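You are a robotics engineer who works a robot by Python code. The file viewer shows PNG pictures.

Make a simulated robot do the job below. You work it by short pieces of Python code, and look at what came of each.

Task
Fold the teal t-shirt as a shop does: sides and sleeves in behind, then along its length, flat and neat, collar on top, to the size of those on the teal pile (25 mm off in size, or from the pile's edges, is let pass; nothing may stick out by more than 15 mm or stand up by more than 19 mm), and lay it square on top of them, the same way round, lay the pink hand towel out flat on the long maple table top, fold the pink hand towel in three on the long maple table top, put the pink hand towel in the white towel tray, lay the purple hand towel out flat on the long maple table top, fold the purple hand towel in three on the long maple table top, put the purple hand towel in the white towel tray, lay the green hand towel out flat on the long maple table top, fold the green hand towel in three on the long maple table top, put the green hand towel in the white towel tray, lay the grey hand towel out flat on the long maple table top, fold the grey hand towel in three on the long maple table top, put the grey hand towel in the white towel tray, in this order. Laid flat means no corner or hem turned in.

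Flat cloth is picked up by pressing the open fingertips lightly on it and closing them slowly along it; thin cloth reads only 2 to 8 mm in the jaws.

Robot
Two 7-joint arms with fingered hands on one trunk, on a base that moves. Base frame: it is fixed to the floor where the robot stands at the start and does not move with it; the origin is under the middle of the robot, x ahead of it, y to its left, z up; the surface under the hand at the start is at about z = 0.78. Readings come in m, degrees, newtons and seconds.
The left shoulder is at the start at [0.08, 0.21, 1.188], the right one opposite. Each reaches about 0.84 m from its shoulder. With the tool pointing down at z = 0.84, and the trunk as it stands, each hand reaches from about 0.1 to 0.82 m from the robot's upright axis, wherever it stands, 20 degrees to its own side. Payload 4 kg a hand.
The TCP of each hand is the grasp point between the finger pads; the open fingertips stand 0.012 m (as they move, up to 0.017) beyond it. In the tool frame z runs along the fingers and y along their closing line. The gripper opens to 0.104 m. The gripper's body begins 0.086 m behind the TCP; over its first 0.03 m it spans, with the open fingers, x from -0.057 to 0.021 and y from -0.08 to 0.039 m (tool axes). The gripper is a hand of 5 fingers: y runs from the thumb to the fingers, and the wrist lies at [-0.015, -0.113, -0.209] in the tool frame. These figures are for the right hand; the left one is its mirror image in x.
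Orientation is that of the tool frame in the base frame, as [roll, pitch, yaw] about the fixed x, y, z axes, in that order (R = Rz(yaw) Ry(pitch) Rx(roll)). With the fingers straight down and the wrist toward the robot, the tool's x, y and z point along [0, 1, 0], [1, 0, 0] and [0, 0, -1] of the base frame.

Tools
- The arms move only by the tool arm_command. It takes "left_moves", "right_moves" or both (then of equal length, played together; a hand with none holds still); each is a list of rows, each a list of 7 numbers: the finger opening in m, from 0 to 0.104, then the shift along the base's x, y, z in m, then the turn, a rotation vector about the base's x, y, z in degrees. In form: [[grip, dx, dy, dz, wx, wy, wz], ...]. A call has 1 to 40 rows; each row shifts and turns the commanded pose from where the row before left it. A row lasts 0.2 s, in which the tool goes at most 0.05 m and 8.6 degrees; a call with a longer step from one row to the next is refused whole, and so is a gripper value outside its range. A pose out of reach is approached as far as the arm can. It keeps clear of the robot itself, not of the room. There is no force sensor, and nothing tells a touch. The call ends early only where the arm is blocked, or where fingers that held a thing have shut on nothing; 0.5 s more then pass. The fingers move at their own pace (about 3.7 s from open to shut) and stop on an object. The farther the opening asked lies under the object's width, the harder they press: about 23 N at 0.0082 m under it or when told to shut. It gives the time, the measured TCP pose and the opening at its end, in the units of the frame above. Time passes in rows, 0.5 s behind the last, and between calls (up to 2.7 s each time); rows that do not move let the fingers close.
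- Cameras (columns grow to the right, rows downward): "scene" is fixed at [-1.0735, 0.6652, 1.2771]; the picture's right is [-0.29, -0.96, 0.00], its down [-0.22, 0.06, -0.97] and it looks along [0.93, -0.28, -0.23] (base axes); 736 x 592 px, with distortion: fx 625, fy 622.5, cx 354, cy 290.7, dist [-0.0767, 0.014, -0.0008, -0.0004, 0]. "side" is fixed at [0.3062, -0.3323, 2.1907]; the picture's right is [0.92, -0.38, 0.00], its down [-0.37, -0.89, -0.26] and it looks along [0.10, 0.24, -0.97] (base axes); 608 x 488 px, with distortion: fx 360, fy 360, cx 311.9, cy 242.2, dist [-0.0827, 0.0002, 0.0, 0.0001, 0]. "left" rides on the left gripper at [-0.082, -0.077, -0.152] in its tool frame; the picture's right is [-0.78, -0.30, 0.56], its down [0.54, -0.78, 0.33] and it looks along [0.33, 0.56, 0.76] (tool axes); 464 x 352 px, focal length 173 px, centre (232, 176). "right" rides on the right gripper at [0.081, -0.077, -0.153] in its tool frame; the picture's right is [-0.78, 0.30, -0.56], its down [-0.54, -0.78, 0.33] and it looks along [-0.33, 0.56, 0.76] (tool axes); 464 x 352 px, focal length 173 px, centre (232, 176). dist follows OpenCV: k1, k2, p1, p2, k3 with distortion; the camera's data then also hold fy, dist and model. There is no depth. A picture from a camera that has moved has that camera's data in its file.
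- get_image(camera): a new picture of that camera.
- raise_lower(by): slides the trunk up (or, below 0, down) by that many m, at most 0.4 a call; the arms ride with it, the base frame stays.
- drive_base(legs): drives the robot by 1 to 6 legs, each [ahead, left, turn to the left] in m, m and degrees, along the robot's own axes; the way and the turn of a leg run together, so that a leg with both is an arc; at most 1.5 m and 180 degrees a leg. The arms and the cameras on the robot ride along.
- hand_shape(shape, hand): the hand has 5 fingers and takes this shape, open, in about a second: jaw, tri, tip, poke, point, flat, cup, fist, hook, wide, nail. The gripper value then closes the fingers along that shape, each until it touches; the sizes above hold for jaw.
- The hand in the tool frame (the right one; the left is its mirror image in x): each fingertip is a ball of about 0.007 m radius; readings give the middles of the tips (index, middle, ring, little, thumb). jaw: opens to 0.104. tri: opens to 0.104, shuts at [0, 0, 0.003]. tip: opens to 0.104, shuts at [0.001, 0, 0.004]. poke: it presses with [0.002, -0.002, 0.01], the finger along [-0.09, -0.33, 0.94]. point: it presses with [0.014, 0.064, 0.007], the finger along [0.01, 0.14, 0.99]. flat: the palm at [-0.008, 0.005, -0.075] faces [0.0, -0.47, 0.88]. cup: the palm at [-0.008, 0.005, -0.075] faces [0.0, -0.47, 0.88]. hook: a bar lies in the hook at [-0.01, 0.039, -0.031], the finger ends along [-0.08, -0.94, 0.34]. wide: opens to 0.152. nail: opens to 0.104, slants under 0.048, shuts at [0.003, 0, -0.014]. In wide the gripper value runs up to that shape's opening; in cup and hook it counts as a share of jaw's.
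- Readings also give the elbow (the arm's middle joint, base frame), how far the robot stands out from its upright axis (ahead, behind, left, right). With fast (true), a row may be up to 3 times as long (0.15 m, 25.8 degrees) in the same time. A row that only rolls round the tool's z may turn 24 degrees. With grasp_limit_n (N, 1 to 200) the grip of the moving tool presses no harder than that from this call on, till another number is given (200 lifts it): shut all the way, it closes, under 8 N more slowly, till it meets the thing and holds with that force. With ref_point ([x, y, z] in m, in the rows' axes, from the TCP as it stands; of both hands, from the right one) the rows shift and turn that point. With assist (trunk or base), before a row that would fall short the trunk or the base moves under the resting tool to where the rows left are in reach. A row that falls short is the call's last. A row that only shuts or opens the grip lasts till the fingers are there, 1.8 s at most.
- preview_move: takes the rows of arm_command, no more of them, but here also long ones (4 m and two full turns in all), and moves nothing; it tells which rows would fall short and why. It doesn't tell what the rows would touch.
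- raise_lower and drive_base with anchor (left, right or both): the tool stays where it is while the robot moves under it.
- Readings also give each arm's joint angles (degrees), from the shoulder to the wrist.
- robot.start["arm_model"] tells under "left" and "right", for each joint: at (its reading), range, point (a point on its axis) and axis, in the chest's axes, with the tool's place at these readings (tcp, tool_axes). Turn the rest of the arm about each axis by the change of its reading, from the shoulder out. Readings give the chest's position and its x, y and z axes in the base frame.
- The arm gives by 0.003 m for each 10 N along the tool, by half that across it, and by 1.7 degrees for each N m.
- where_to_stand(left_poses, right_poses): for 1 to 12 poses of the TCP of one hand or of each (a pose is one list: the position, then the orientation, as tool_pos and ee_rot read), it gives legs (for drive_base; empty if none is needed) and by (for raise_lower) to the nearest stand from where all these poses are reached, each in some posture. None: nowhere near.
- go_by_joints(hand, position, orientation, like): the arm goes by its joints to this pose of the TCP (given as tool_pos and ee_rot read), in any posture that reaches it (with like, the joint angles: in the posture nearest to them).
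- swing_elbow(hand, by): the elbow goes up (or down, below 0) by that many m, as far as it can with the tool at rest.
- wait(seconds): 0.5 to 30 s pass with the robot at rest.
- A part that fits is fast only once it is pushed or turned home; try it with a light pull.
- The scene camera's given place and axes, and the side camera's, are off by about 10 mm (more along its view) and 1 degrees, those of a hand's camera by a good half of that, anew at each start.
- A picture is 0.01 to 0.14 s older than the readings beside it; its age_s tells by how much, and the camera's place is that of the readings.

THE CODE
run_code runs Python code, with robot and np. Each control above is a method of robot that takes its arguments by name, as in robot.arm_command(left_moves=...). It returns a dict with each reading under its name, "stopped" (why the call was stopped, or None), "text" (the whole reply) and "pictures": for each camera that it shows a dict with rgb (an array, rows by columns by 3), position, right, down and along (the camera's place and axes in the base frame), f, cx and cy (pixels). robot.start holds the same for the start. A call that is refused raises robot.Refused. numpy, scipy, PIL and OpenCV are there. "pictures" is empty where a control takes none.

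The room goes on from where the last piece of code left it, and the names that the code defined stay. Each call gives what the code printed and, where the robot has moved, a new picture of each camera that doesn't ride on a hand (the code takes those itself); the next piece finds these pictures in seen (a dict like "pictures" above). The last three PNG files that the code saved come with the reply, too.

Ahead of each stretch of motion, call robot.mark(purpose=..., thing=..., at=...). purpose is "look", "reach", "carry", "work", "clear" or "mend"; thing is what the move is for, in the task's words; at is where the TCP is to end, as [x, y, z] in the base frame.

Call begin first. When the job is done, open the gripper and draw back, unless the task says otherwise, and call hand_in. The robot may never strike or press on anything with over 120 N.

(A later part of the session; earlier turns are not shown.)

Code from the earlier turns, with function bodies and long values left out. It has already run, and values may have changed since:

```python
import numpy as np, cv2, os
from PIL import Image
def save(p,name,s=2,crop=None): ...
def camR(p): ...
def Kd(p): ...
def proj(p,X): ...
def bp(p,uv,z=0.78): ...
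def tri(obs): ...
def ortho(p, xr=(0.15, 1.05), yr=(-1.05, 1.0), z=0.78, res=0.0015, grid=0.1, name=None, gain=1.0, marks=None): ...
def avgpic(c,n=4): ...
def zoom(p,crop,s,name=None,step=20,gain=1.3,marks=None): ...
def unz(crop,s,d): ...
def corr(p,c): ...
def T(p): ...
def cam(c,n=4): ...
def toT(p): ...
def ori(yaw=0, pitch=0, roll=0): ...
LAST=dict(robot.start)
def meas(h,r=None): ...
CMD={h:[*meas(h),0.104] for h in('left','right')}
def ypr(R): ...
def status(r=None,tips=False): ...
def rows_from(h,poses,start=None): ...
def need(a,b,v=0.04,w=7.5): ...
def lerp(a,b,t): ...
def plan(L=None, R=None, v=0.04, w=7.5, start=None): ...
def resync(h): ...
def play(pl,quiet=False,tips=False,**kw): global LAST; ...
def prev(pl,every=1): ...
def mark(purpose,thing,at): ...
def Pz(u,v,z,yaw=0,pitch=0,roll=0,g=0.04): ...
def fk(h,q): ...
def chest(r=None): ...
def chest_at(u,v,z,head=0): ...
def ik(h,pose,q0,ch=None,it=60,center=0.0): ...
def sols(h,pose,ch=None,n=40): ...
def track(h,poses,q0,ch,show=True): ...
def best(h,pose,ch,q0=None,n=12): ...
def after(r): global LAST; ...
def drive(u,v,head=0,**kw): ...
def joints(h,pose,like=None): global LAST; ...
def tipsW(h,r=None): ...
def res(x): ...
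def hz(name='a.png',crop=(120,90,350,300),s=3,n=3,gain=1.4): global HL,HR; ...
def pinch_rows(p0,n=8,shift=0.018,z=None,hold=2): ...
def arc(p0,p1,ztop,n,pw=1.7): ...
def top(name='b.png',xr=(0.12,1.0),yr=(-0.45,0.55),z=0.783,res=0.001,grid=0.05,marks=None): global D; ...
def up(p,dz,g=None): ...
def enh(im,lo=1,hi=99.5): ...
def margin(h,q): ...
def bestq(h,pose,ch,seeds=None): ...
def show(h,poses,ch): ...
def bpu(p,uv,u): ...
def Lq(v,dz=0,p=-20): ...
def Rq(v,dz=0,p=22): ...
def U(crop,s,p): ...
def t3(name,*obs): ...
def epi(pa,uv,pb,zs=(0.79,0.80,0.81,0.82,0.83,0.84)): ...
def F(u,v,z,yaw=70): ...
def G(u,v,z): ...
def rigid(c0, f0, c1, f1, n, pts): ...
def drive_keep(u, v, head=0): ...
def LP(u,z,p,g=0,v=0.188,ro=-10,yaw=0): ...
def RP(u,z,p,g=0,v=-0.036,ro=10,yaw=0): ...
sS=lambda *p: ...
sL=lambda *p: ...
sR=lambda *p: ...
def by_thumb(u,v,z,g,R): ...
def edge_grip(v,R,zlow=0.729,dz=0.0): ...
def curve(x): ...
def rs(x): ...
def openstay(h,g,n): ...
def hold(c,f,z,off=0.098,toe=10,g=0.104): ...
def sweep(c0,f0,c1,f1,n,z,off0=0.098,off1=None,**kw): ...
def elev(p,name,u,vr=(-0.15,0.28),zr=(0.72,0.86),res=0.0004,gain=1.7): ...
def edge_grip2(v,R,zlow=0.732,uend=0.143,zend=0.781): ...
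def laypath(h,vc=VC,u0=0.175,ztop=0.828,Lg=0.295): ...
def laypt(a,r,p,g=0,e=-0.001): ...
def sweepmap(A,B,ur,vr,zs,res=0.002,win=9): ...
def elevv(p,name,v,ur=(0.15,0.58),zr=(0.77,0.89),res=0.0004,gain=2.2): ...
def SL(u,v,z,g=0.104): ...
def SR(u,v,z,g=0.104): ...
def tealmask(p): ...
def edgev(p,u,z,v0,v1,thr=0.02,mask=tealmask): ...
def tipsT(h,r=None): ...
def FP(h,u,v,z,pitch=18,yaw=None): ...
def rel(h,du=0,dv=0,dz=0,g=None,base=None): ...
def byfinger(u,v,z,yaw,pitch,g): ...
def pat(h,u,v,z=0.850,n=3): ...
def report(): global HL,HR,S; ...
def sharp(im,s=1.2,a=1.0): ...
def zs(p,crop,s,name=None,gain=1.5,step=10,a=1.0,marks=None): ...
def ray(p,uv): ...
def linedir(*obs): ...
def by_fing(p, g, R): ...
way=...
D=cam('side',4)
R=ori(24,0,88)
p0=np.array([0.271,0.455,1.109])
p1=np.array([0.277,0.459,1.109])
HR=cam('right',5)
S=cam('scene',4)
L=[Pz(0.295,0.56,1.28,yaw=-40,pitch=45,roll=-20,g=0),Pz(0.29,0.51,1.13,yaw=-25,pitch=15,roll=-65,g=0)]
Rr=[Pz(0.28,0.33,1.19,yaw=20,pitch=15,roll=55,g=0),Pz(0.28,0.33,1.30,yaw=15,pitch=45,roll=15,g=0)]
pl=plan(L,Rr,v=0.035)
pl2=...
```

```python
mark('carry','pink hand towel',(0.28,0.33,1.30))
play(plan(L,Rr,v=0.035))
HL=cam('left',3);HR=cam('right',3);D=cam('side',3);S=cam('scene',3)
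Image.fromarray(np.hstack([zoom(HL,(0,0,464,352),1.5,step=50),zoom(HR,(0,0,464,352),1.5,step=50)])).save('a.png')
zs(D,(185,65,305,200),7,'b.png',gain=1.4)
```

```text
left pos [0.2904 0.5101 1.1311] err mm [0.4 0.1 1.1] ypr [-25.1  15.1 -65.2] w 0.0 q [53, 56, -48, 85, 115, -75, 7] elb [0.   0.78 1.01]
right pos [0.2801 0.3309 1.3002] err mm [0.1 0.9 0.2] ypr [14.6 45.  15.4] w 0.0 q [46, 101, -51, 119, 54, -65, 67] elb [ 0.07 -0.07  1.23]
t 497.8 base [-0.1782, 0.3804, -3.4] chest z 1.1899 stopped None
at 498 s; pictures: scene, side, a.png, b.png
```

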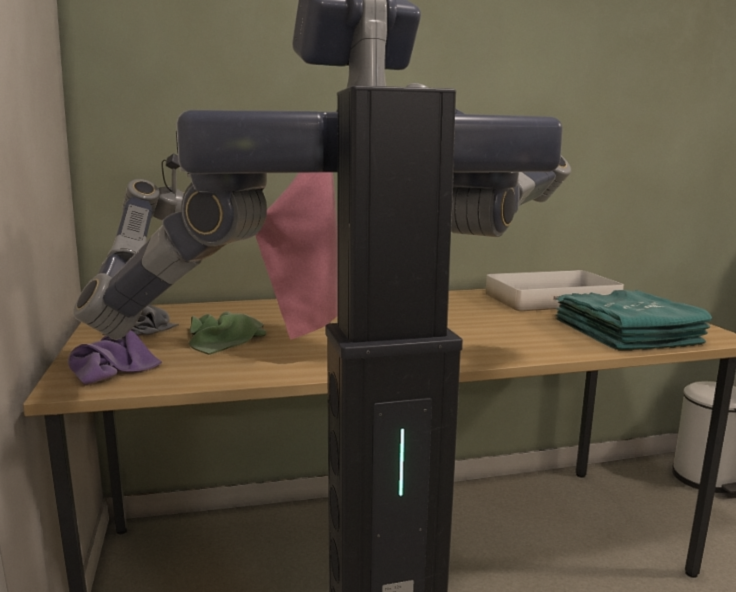

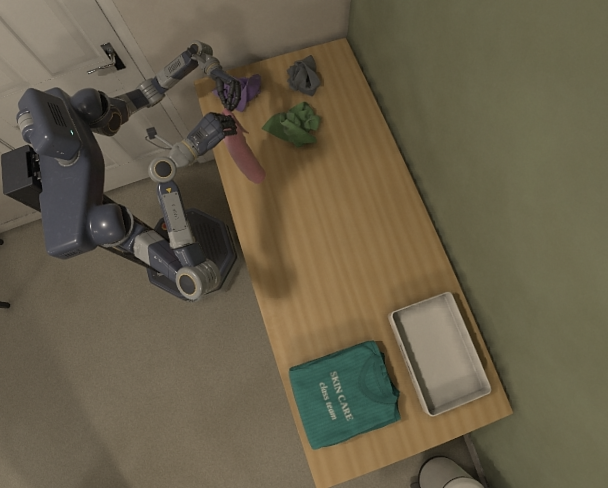

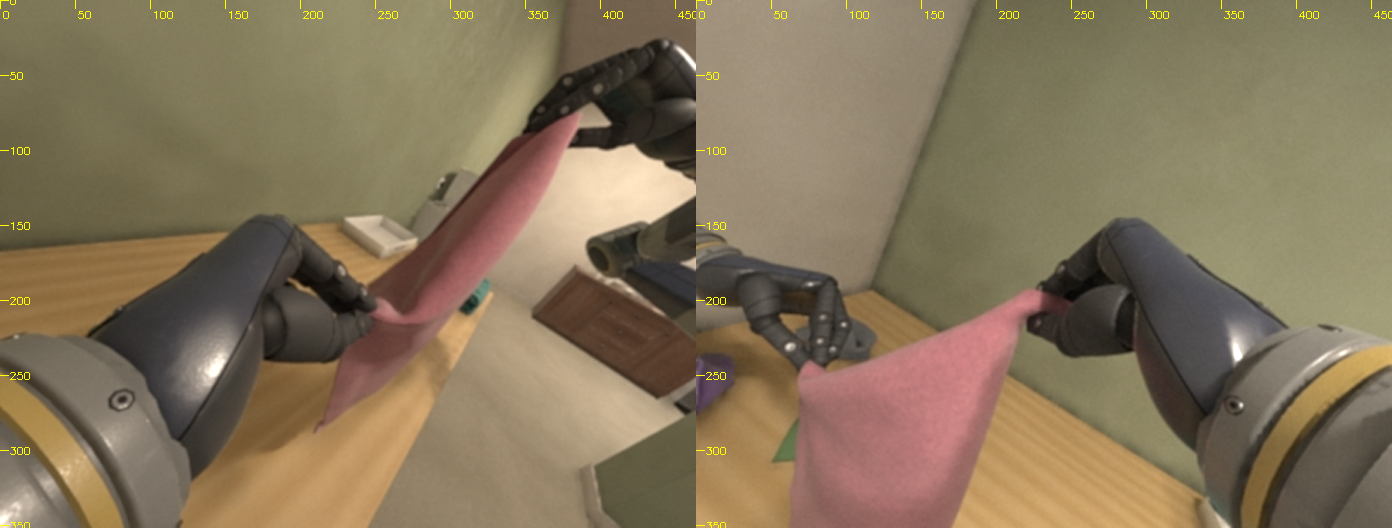

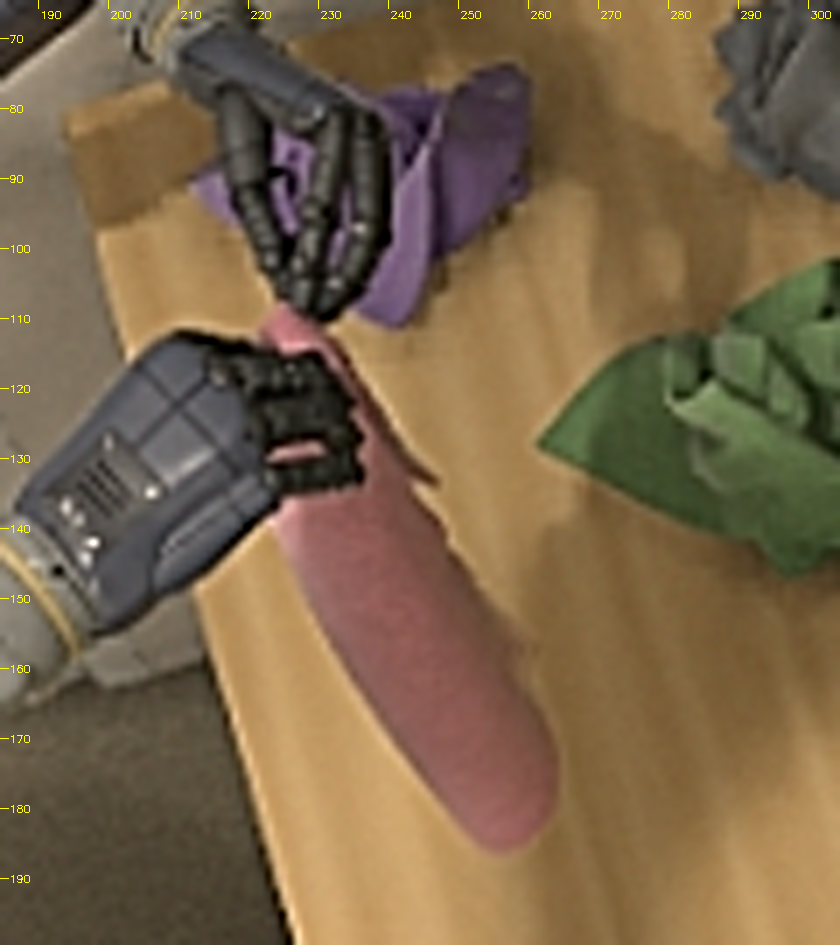

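```python
mark('clear','pink hand towel',(0.31,0.58,1.06))
q=CMD['left']
pl=plan([(q[0],q[1],0.02),Pz(0.295,0.535,1.125,yaw=-25,pitch=15,roll=-65,g=0.05),Pz(0.31,0.57,1.06,yaw=-15,pitch=0,roll=-88,g=0.05)],v=[0.04,0.007,0.03])
pl['left']=[pl['left'][0]]*2+pl['left']
play(pl)
mark('carry','pink hand towel',(0.28,0.06,1.30))
drive(-0.202,0.10)
HL=cam('left',4);HR=cam('right',4);D=cam('side',4);S=cam('scene',4)
Image.fromarray(np.hstack([zoom(HL,(0,0,464,352),1.5,step=50),zoom(HR,(0,0,464,352),1.5,step=50)])).save('a.png')
zs(D,(225,150,345,285),7,'b.png',gain=1.4)
zs(S,(330,100,480,350),4,'c.png',gain=1.4)
```

```text
left pos [0.3102 0.5704 1.0612] err mm [0.2 0.4 1.2] ypr [-15.    0.1 -88.2] w 0.0486 q [58, 46, -51, 72, 121, -79, 12] elb [-0.04  0.76  0.97]
right pos [0.2803 0.3304 1.3004] err mm [0.3 0.4 0.4] ypr [14.6 44.9 15.5] w 0.0 q [46, 101, -51, 119, 54, -65, 67] elb [ 0.07 -0.07  1.23]
t 501.5 base [-0.1782, 0.3803, -3.4] chest z 1.1911 stopped None
left pos [0.3108 0.3105 1.0609] err mm [0. 0. 0.] ypr [-14.5   0.2 -88.2] w 0.0486 q [58, 46, -51, 72, 121, -79, 12] elb [-0.04  0.5   0.97]
right pos [0.2827 0.0706 1.3005] err mm [0. 0. 0.] ypr [15.2 44.9 15.3] w 0.0 q [42, 96, -48, 118, 52, -70, 63] elb [ 0.09 -0.32  1.21]
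t 504.2 base [-0.199, 0.1131, -2.7] chest z 1.1896 stopped None
base T [-0.206  0.1    0.   ]
at 505 s; pictures: scene, side, a.png, b.png, c.png
```

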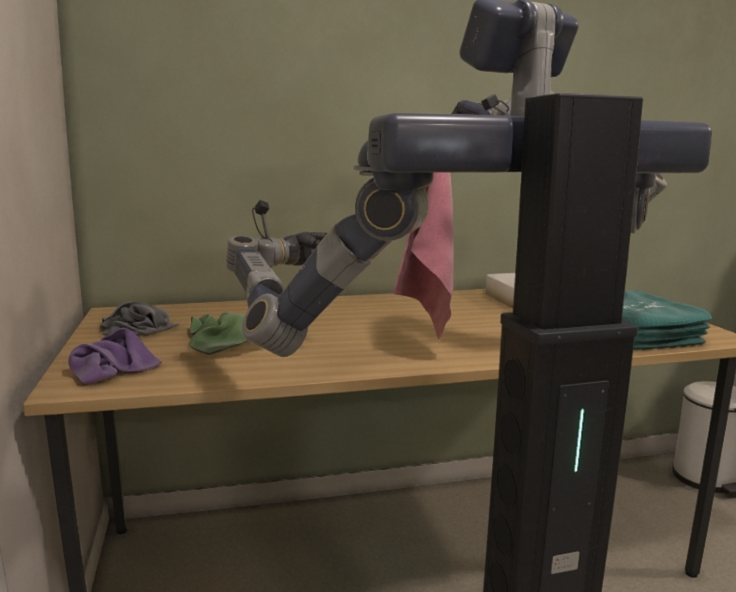

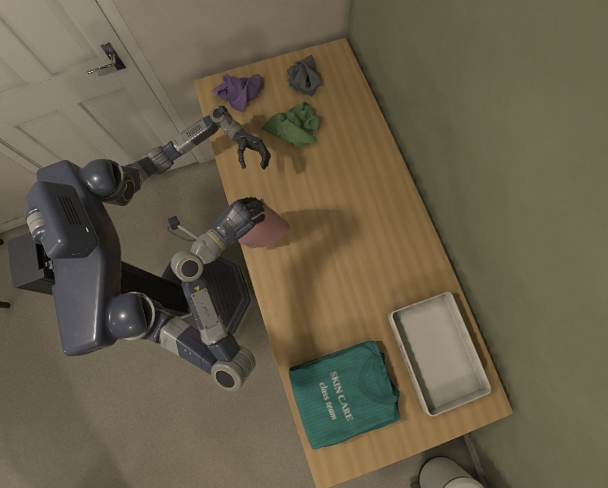

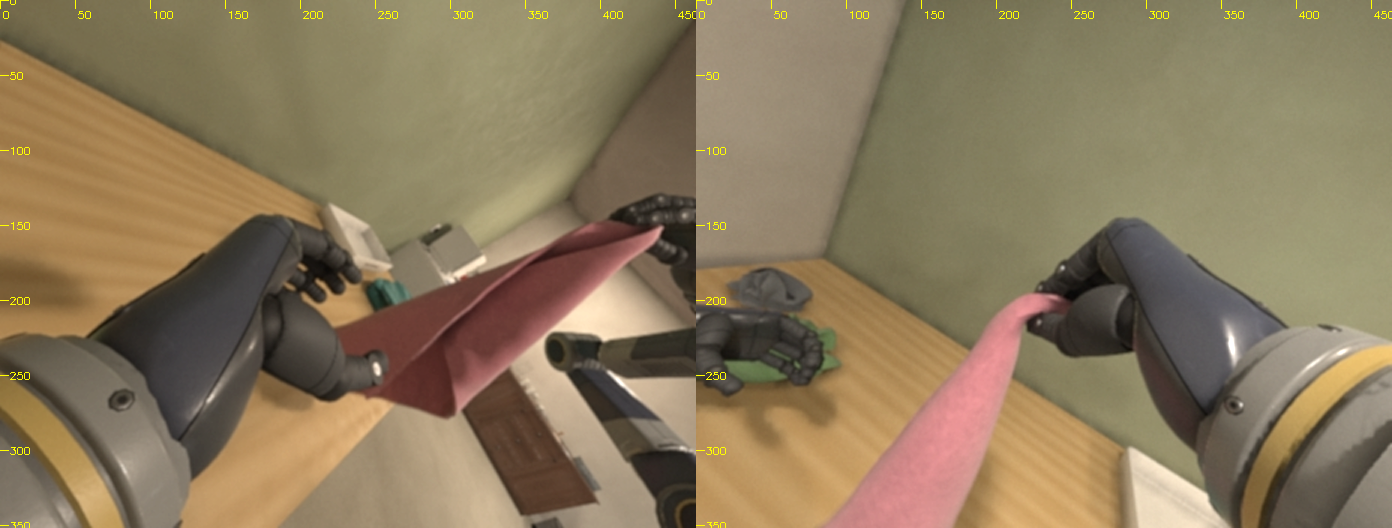

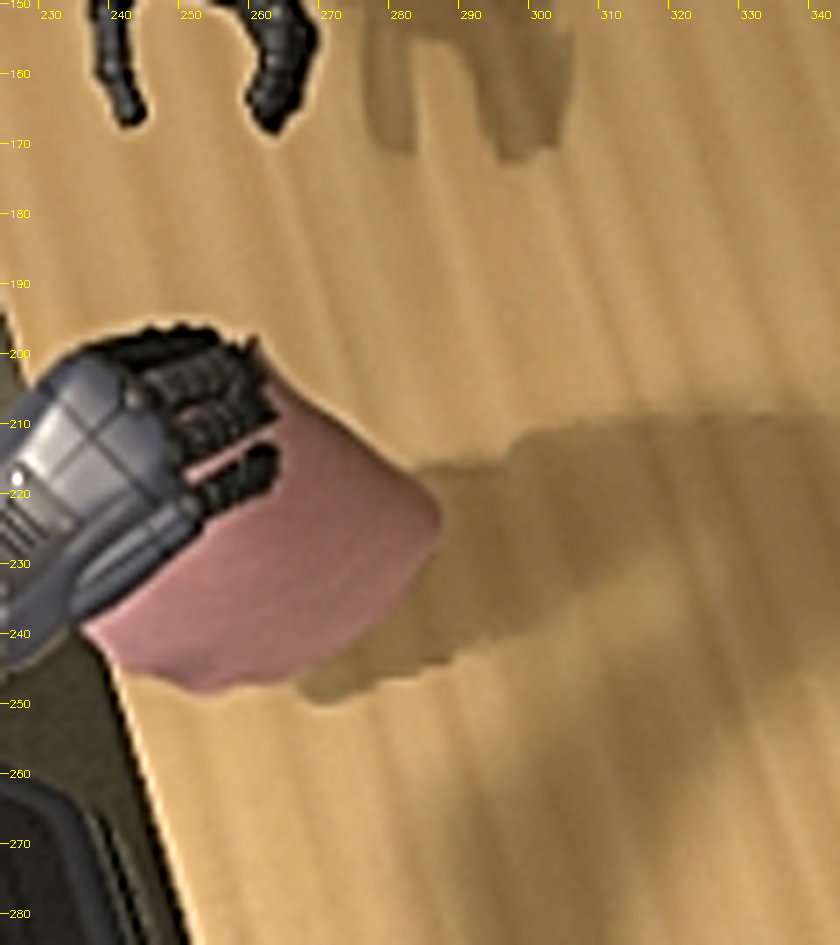

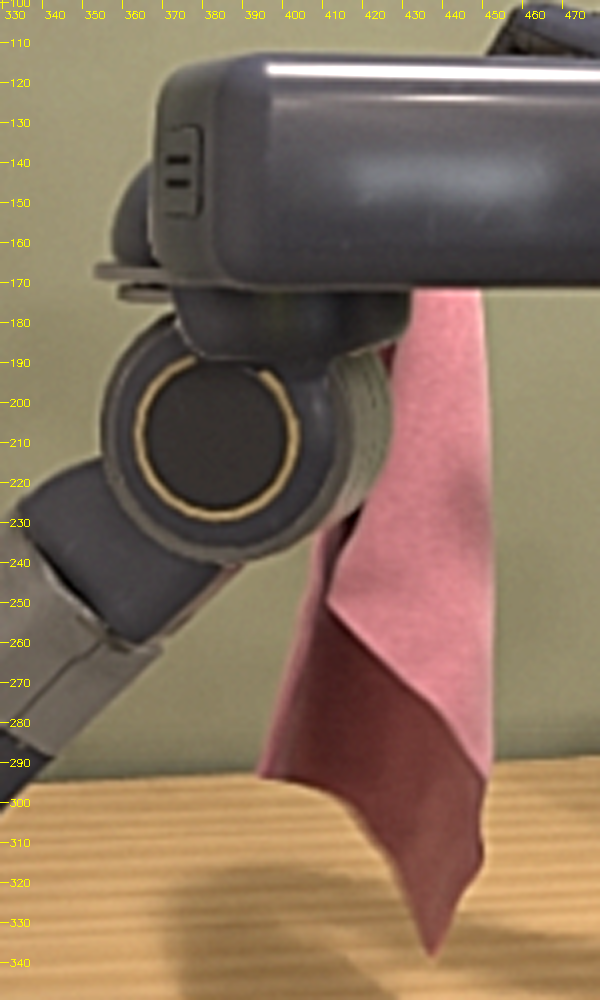

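```python
zs(HL,(220,140,450,290),5,'a.png',gain=2.0)
zs(S,(385,210,465,310),10,'b.png',gain=1.5)
A=t3('A',(S,(411.5,250)),(HL,(303,277)))
Dd=t3('D',(S,(394,293.5)),(D,(261,197.5)))
print(np.round(bpu(S,(437.5,339),0.22),3),np.round(bpu(S,(437.5,339),0.28),3))
p=CMD['right'][0]; print(np.linalg.norm(A-p),np.linalg.norm(Dd-p)); print(proj(toT(HL),[Dd]),proj(toT(D),[A]))
```

```text
A [0.198 0.172 1.049] [[-0.8, 2.4], [3.1, -1.8]]
D [0.294 0.203 0.944] [[-9.1, -3.9], [-0.2, 6.4]]
[[0.22  0.094 0.836]] [[0.28  0.071 0.816]]
0.28441213514838104 0.3806938325920124
[[219.43543307 246.17711139]] [[232.23951643 209.487763  ]]
at 505 s; pictures: a.png, b.png
```

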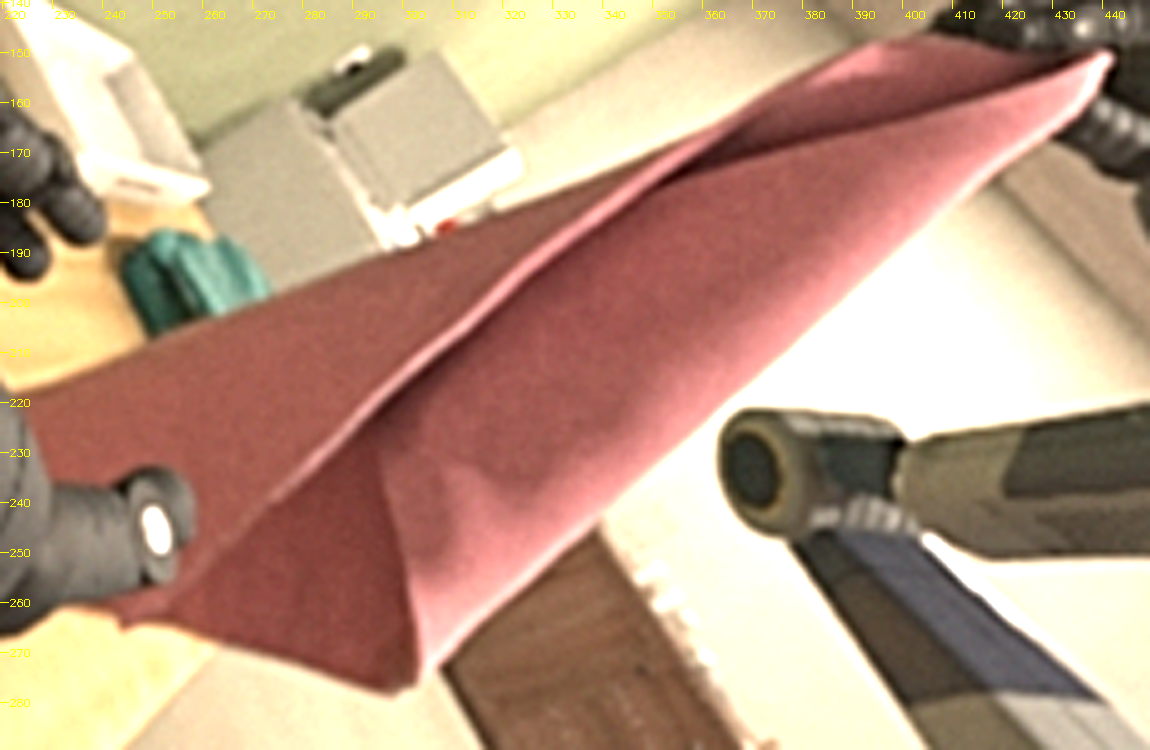

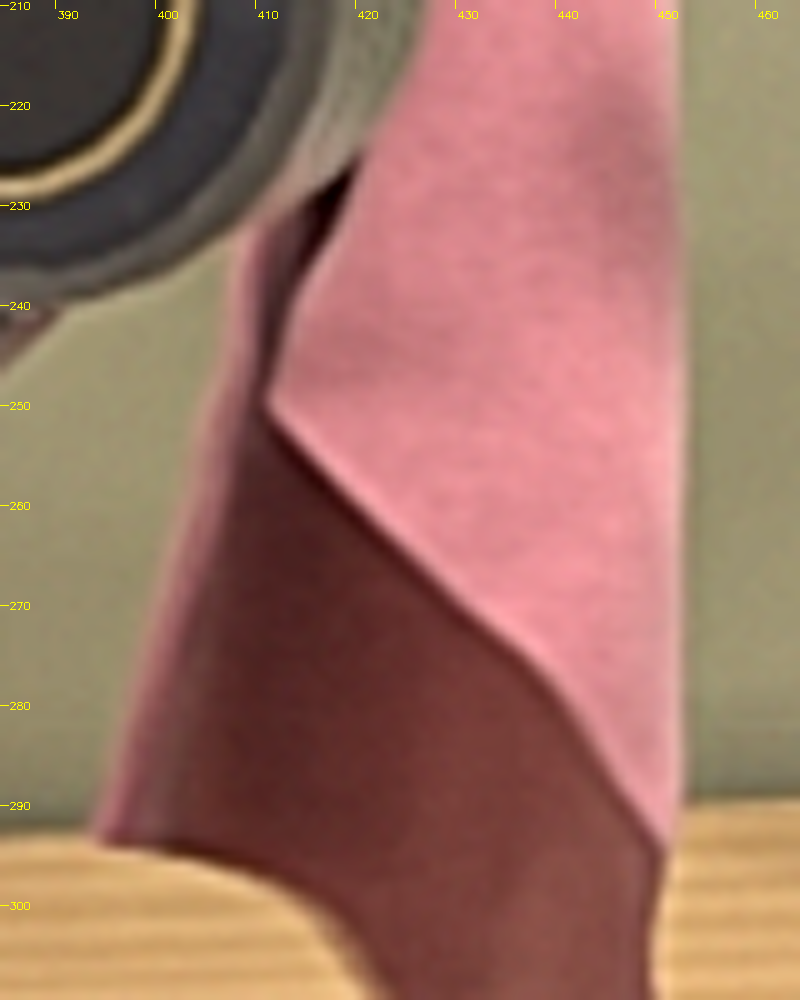

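```python
def epim(src,uv,dst,us): return proj(toT(dst),[bpu(src,uv,u)[0] for u in us])
HL=cam('left',8)
us=np.arange(0.15,0.36,0.02)
m=np.vstack([epim(S,uv,HL,us) for uv in[(411,250),(437,276),(451,295),(394,293.5),(419,230)]])
zs(HL,(210,170,380,300),7,'a.png',gain=2.0,marks=m)
for uv in[(294,229),(296,240),(303,274),(352,177)]: t3(str(uv),(S,(411,250)),(HL,uv))
```

```text
(294, 229) [0.261 0.149 1.053] [[1.0, -4.4], [-5.0, 3.2]]
(296, 240) [0.245 0.155 1.052] [[0.7, -2.7], [-3.2, 2.0]]
(303, 274) [0.201 0.172 1.05 ] [[-0.5, 1.6], [2.2, -1.3]]
(352, 177) [0.276 0.161 1.112] [[-5.3, -30.3], [-37.6, 31.8]]
at 507 s; pictures: a.png
```

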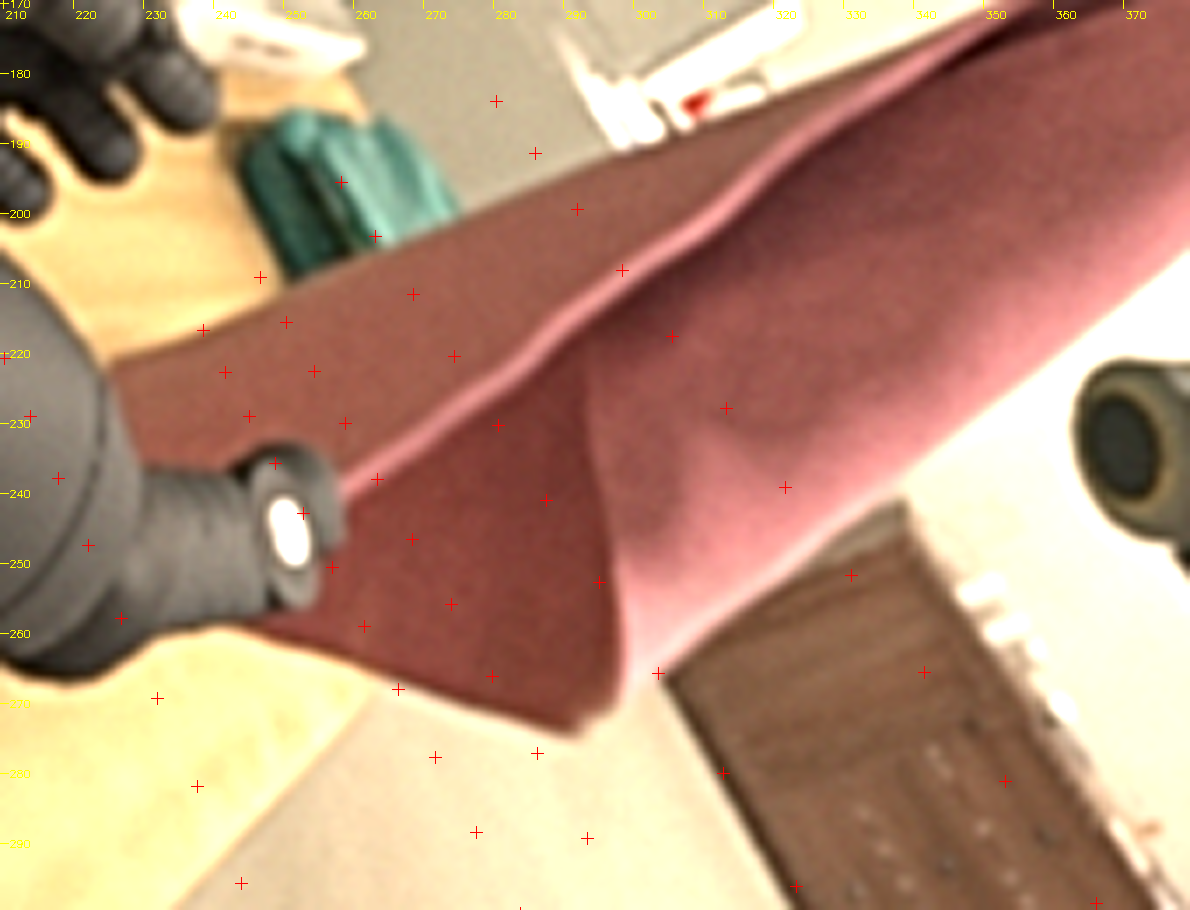

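```python
S=cam('scene',5);HL=cam('left',6);D=cam('side',4)
zs(HL,(220,140,450,290),5,'a.png',gain=2.0)
zs(S,(385,170,465,345),6,'b.png',gain=1.6)
zs(D,(220,180,300,260),10,'c.png',gain=1.4)
```

```text
at 510 s; pictures: a.png, b.png, c.png
```

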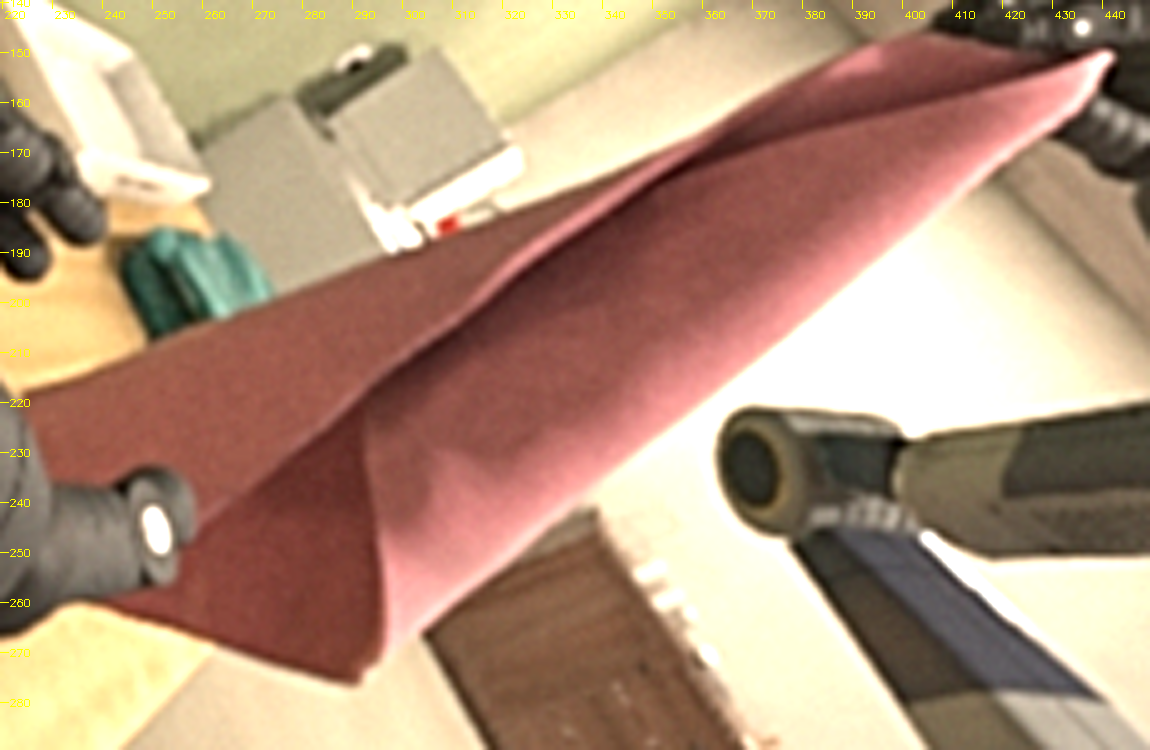

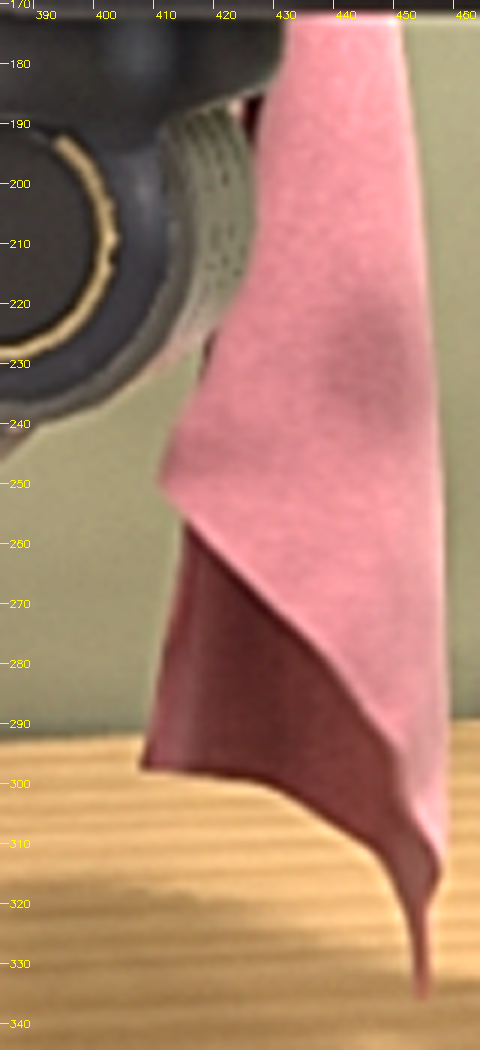

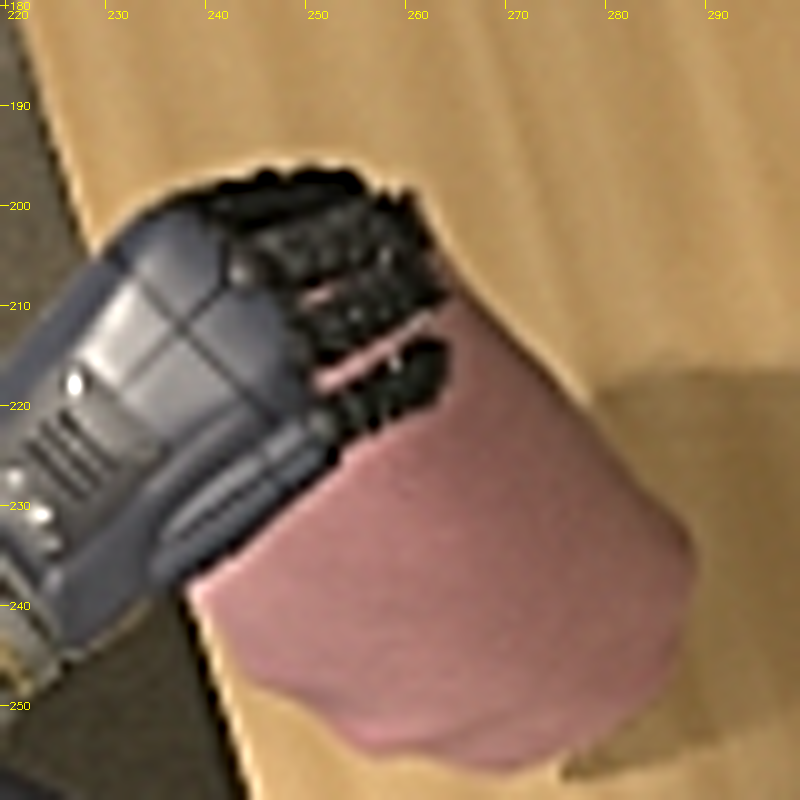

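```python
mark('carry','pink hand towel',(0.30,0.07,1.32))
pl=plan(R=[Pz(0.30,0.07,1.32,yaw=80,pitch=45,roll=10,g=0)],w=5)
w,qs=track('right',pl['right'],LAST['right_joint angles'],chest(),show=False); print(round(w),np.round(qs[-1]))
if 'every row' in prev(pl)['text']:
    play(pl)
    S=cam('scene',2);HL=cam('left',3);D=cam('side',2)
    zs(HL,(220,120,464,300),4.5,'a.png',gain=1.8)
    zs(S,(385,170,485,345),6,'b.png',gain=1.6)
    zs(D,(220,170,310,260),10,'c.png',gain=1.4)
```

```text
30 [ 22.  83. -24.  68. 112. -85. -28.]
13 rows, every 1 : every row is in reach
right fingertips at the last pose, as now bent (base frame): [[0.297, 0.056, 1.321], [0.316, 0.051, 1.317], [0.329, 0.046, 1.316], [0.344, 0.035, 1.324], [0.302, 0.045, 1.311]]
left pos [0.3109 0.3075 1.0613] err mm [ 0.1 -3.   0.4] ypr [-14.6   0.2 -88.1] w 0.0486 q [59, 46, -50, 72, 121, -79, 12] elb [-0.04  0.5   0.97]
right pos [0.2999 0.0667 1.32  ] err mm [-0.1 -3.3  0. ] ypr [80.2 45.3 10.3] w 0.0 q [27, 86, -32, 68, 121, -80, -30] elb [ 0.14 -0.25  1.15]
t 513.7 base [-0.1957, 0.1098, -2.9] chest z 1.1891 stopped None
at 514 s; pictures: scene, side, a.png, b.png, c.png
```

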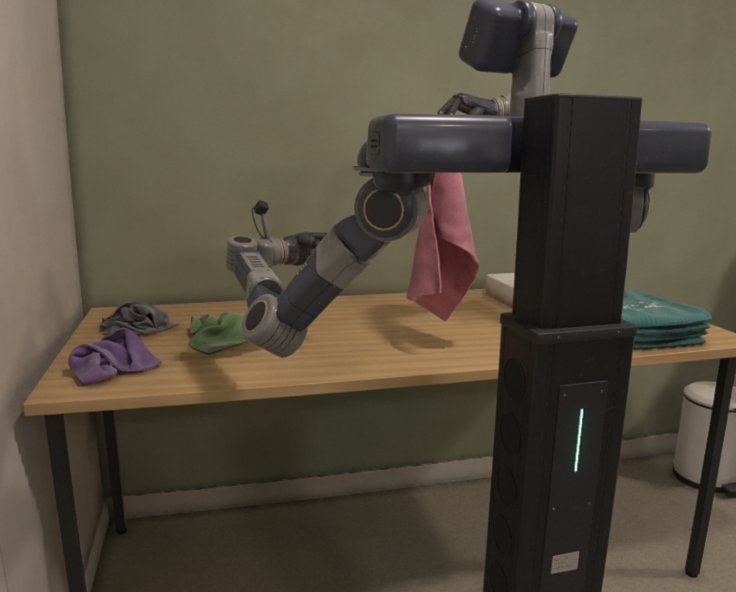

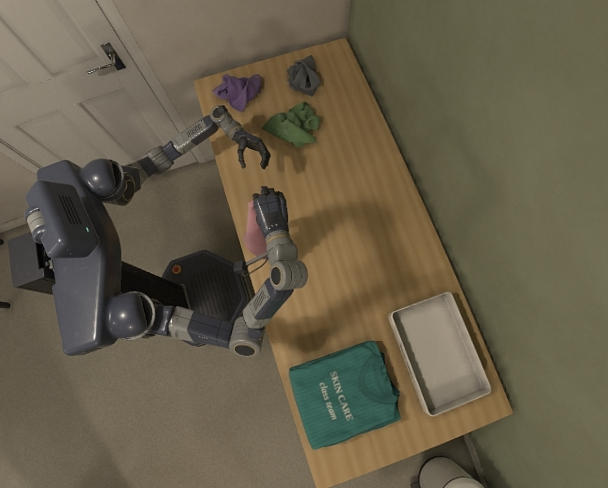

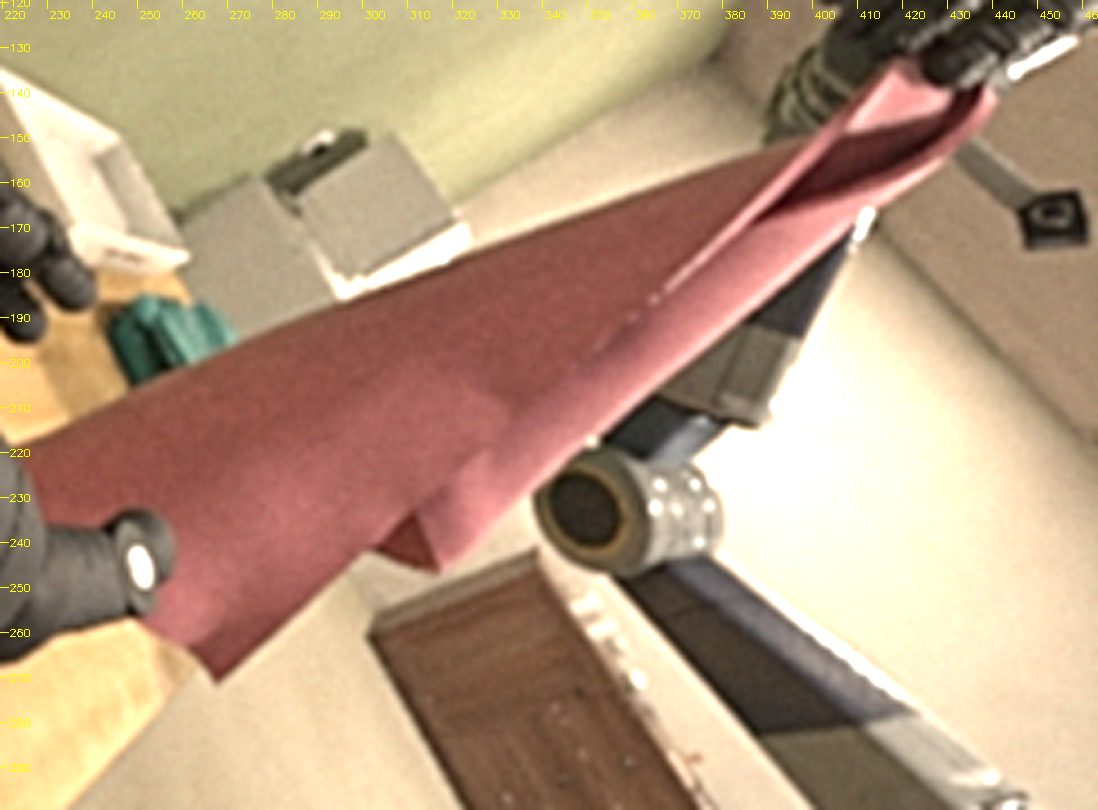

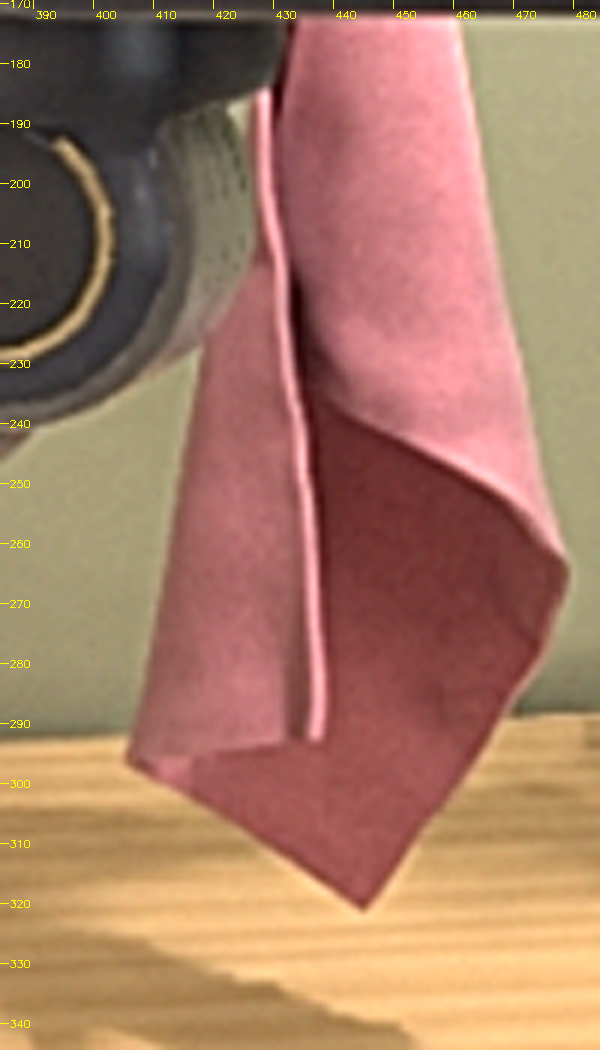

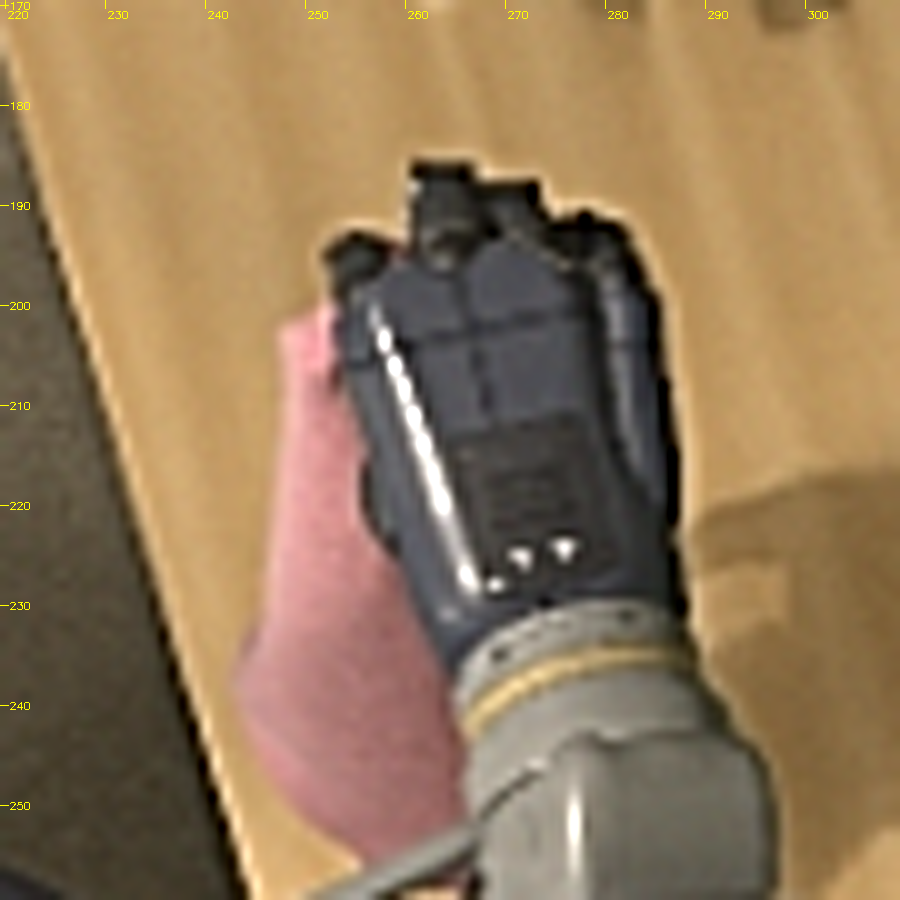

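```python
S=cam('scene',5);HL=cam('left',5)
zs(HL,(240,180,380,290),7,'a.png',gain=1.8)
zs(S,(400,190,490,310),9,'b.png',gain=1.9)
ch=chest()
for zz in(1.08,1.16):
  for yw,pt,ro in[(0,0,-120),(20,0,-120),(20,0,-140),(0,-20,-150),(0,-30,-180),(0,-45,-180),(20,-20,-140),(30,-10,-130)]:
    R=ori(yw,pt,ro)
    way=[(np.array([0.25,0.07,zz])-R[:,2]*0.08,R,0.05),(np.array([0.25,0.07,zz]),R,0.05)]
    pl=plan(L=way)
    w,qs=track('left',pl['left'],LAST['left_joint angles'],ch,show=False)
    q,e,pts=ik('left',way[-1],qs[-1],ch)
    print(zz,yw,pt,ro,'z',np.round(R[:,2],2),'y',np.round(R[:,1],2),round(w),np.round(qs[-1]),np.round(pts[3],2),np.round(pts[5],2))
```

```text
1.08 0 0 -120 z [ 0.   -0.87  0.5 ] y [1. 0. 0.] 40 [ 44.  -0. -58. 100. 116. -36.   4.] [-0.15  0.31  0.89] [0.14 0.24 0.96]
1.08 20 0 -120 z [ 0.3  -0.81  0.5 ] y [0.94 0.34 0.  ] 35 [ 61. -30. -65. 106. 102. -36. -13.] [-0.21  0.18  0.93] [0.08 0.19 0.96]
1.08 20 0 -140 z [ 0.22 -0.6   0.77] y [0.94 0.34 0.  ] 25 [ 75. -41. -68.  90. 119. -56. -27.] [-0.19  0.12  0.97] [0.1  0.15 0.91]
1.08 0 -20 -150 z [ 0.3  -0.5   0.81] y [ 0.94  0.   -0.34] 29 [ 64. -36. -66. 100. 109. -41.  11.] [-0.22  0.15  0.95] [0.08 0.16 0.94]
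1.08 0 -30 -180 z [ 0.5  -0.    0.87] y [ 0.87  0.   -0.5 ] 8 [ 67. -58. -67.  92. 136. -41. -12.] [-0.24  0.08  1.03] [0.05 0.05 0.96]
1.08 0 -45 -180 z [ 0.71 -0.    0.71] y [ 0.71  0.   -0.71] 1 [ 61. -65. -69. 103. 140. -22. -20.] [-0.27  0.08  1.07] [0.02 0.05 1.01]
1.08 20 -20 -140 z [ 0.47 -0.51  0.72] y [ 0.88  0.32 -0.34] 18 [ 61. -45. -65. 103. 118. -32. -18.] [-0.25  0.12  0.98] [0.05 0.13 0.96]
1.08 30 -10 -130 z [ 0.48 -0.61  0.63] y [ 0.85  0.49 -0.17] 18 [ 62. -46. -65. 102. 120. -35. -35.] [-0.24  0.12  0.99] [0.06 0.13 0.96]
1.16 0 0 -120 z [ 0.   -0.87  0.5 ] y [1. 0. 0.] 36 [ 34.  10. -54. 111.  98. -24.  31.] [-0.1   0.35  0.89] [0.14 0.24 1.04]
1.16 20 0 -120 z [ 0.3  -0.81  0.5 ] y [0.94 0.34 0.  ] 28 [ 65. -13. -87. 117.  72. -13.  29.] [-0.17  0.26  0.9 ] [0.08 0.19 1.04]
1.16 20 0 -140 z [ 0.22 -0.6   0.77] y [0.94 0.34 0.  ] 27 [ 73. -39. -79. 103. 115. -40. -20.] [-0.2   0.13  0.96] [0.1  0.15 0.99]
1.16 0 -20 -150 z [ 0.3  -0.5   0.81] y [ 0.94  0.   -0.34] 32 [ 63. -27. -82. 112.  98. -20.  30.] [-0.2   0.19  0.92] [0.08 0.16 1.02]
1.16 0 -30 -180 z [ 0.5  -0.    0.87] y [ 0.87  0.   -0.5 ] 6 [ 65. -60. -78. 103. 137. -28. -17.] [-0.25  0.08  1.04] [0.05 0.05 1.04]
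1.16 0 -45 -180 z [ 0.71 -0.    0.71] y [ 0.71  0.   -0.71] -70 [ 60. -65. -84. 110. 163.  -9. -59.] [-0.28  0.08  1.06] [0.02 0.06 1.09]
1.16 20 -20 -140 z [ 0.47 -0.51  0.72] y [ 0.88  0.32 -0.34] 20 [ 60. -39. -81. 114. 106. -11.  -5.] [-0.24  0.15  0.96] [0.05 0.13 1.04]
1.16 30 -10 -130 z [ 0.48 -0.61  0.63] y [ 0.85  0.49 -0.17] 20 [ 62. -42. -79. 113. 110. -15. -25.] [-0.24  0.14  0.97] [0.06 0.13 1.04]
at 517 s; pictures: a.png, b.png
```

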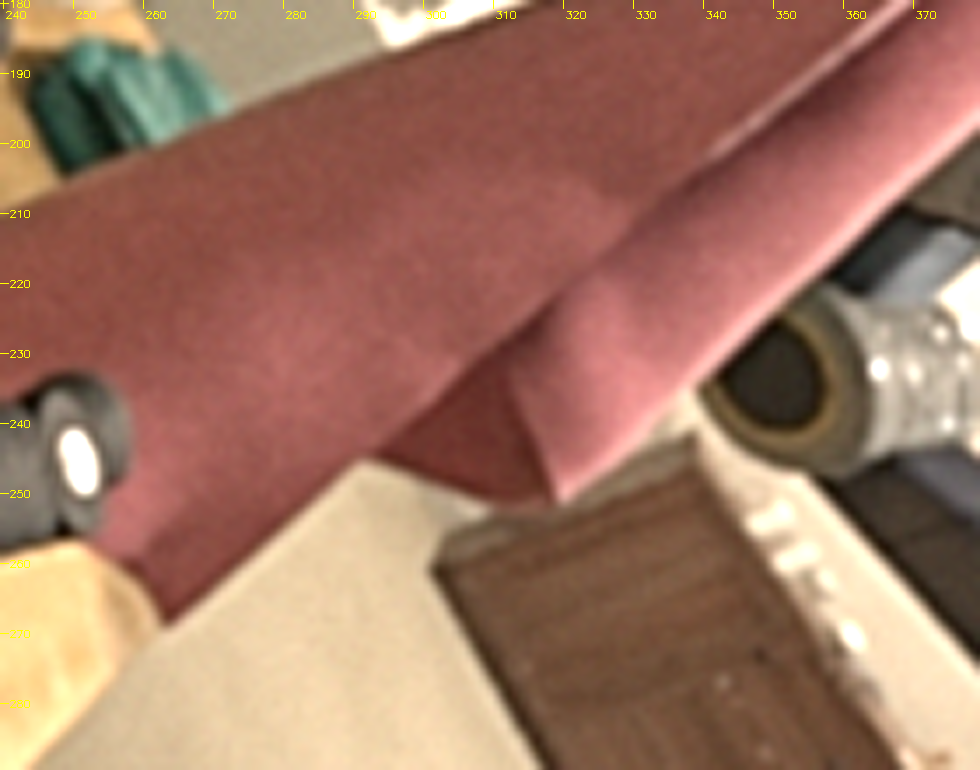

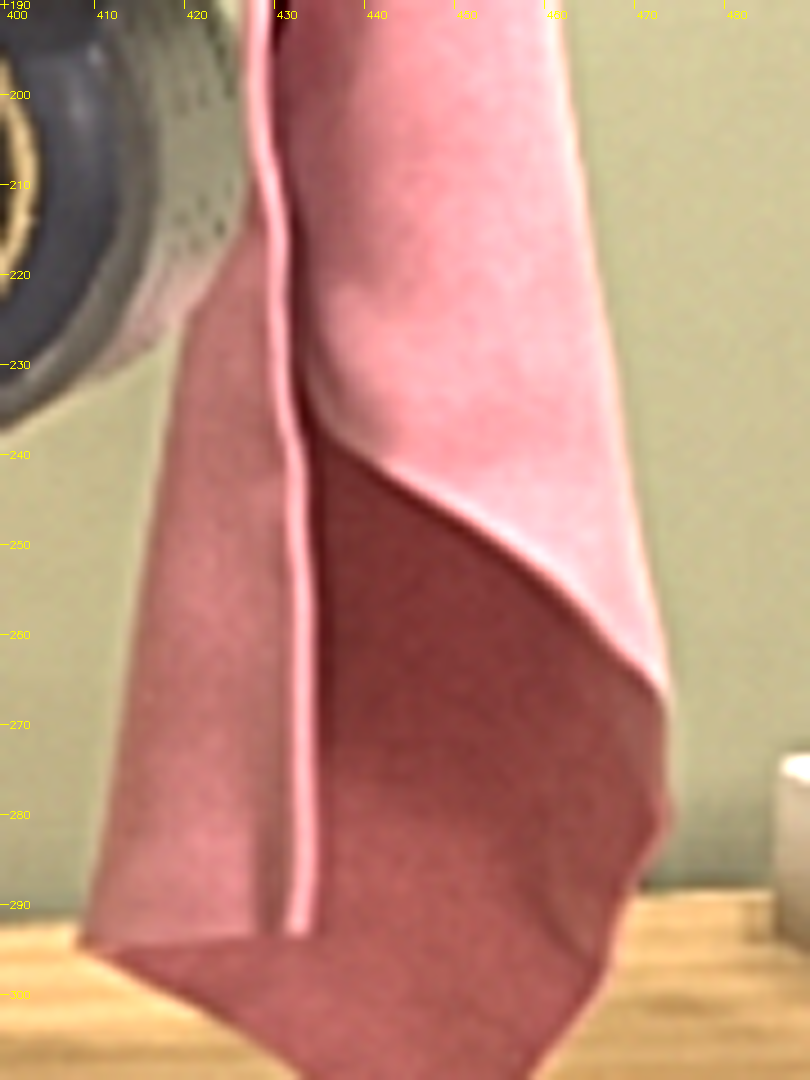

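```python
for uv in[(312,233),(313,237),(315,242)]:
    t3('edge',(S,(437,239)),(HL,uv)); t3('   edge',(S,(450,247)),(HL,uv))
t3('D',(S,(432.5,293)),(HL,(263.5,269)))
t3('BD',(S,(432.5,245)),(HL,(305,235)))
t3('fold',(S,(473,266)),(HL,(319,251)))
for yw,pt,ro in[(0,-20,-150),(10,-25,-155),(0,-25,-165)]:
    R=ori(yw,pt,ro)
    P=np.array([0.24,0.06,1.085])
    way=[(np.array([0.17,0.17,1.03]),ori(0,-10,-125),0.05),(P-R[:,2]*0.08,R,0.05),(P,R,0.05)]
    r=prev(plan(L=way))
```

```text
edge [0.239 0.096 1.074] [[0.3, -1.6], [-1.6, 1.0]]
   edge [0.235 0.064 1.062] [[0.8, -4.4], [-4.2, 2.6]]
edge [0.233 0.098 1.073] [[0.2, -0.9], [-1.0, 0.6]]
   edge [0.228 0.067 1.061] [[0.7, -3.7], [-3.6, 2.2]]
edge [0.224 0.102 1.074] [[0.1, -0.4], [-0.4, 0.2]]
   edge [0.219 0.071 1.061] [[0.6, -3.2], [-3.1, 1.9]]
D [0.217 0.109 0.952] [[0.8, -1.6], [-1.7, 1.0]]
BD [0.242 0.105 1.061] [[0.4, -2.1], [-2.2, 1.3]]
fold [0.19  0.023 1.035] [[1.8, -9.4], [-8.2, 5.1]]
12 rows, every 1 : every row is in reach
left fingertips at the last pose, as now bent (base frame): [[0.275, 0.043, 1.081], [0.271, 0.028, 1.073], [0.267, 0.015, 1.063], [0.263, 0.01, 1.044], [0.212, 0.042, 1.1]]
13 rows, every 1 : left hand would fall short: row 11, 12, 13 (row 11: the arm would meet the robot's body; short by 0.003 m and 1.0 degrees; another posture of the arm reaches the last pose; with assist the robot looks for a place from which the rows are in reach)
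left fingertips at the last pose, as now bent (base frame): [[0.273, 0.049, 1.078], [0.272, 0.033, 1.072], [0.27, 0.019, 1.062], [0.266, 0.011, 1.045], [0.214, 0.037, 1.102]]
14 rows, every 1 : left hand would fall short: row 13, 14 (row 13: the arm would meet the robot's body; short by 0.006 m and 0.0 degrees; another posture of the arm reaches the last pose; with assist the robot looks for a place from which the rows are in reach)
left fingertips at the last pose, as now bent (base frame): [[0.274, 0.045, 1.077], [0.271, 0.028, 1.073], [0.267, 0.013, 1.066], [0.263, 0.003, 1.05], [0.214, 0.043, 1.102]]
at 517 s; pictures: scene, side
```

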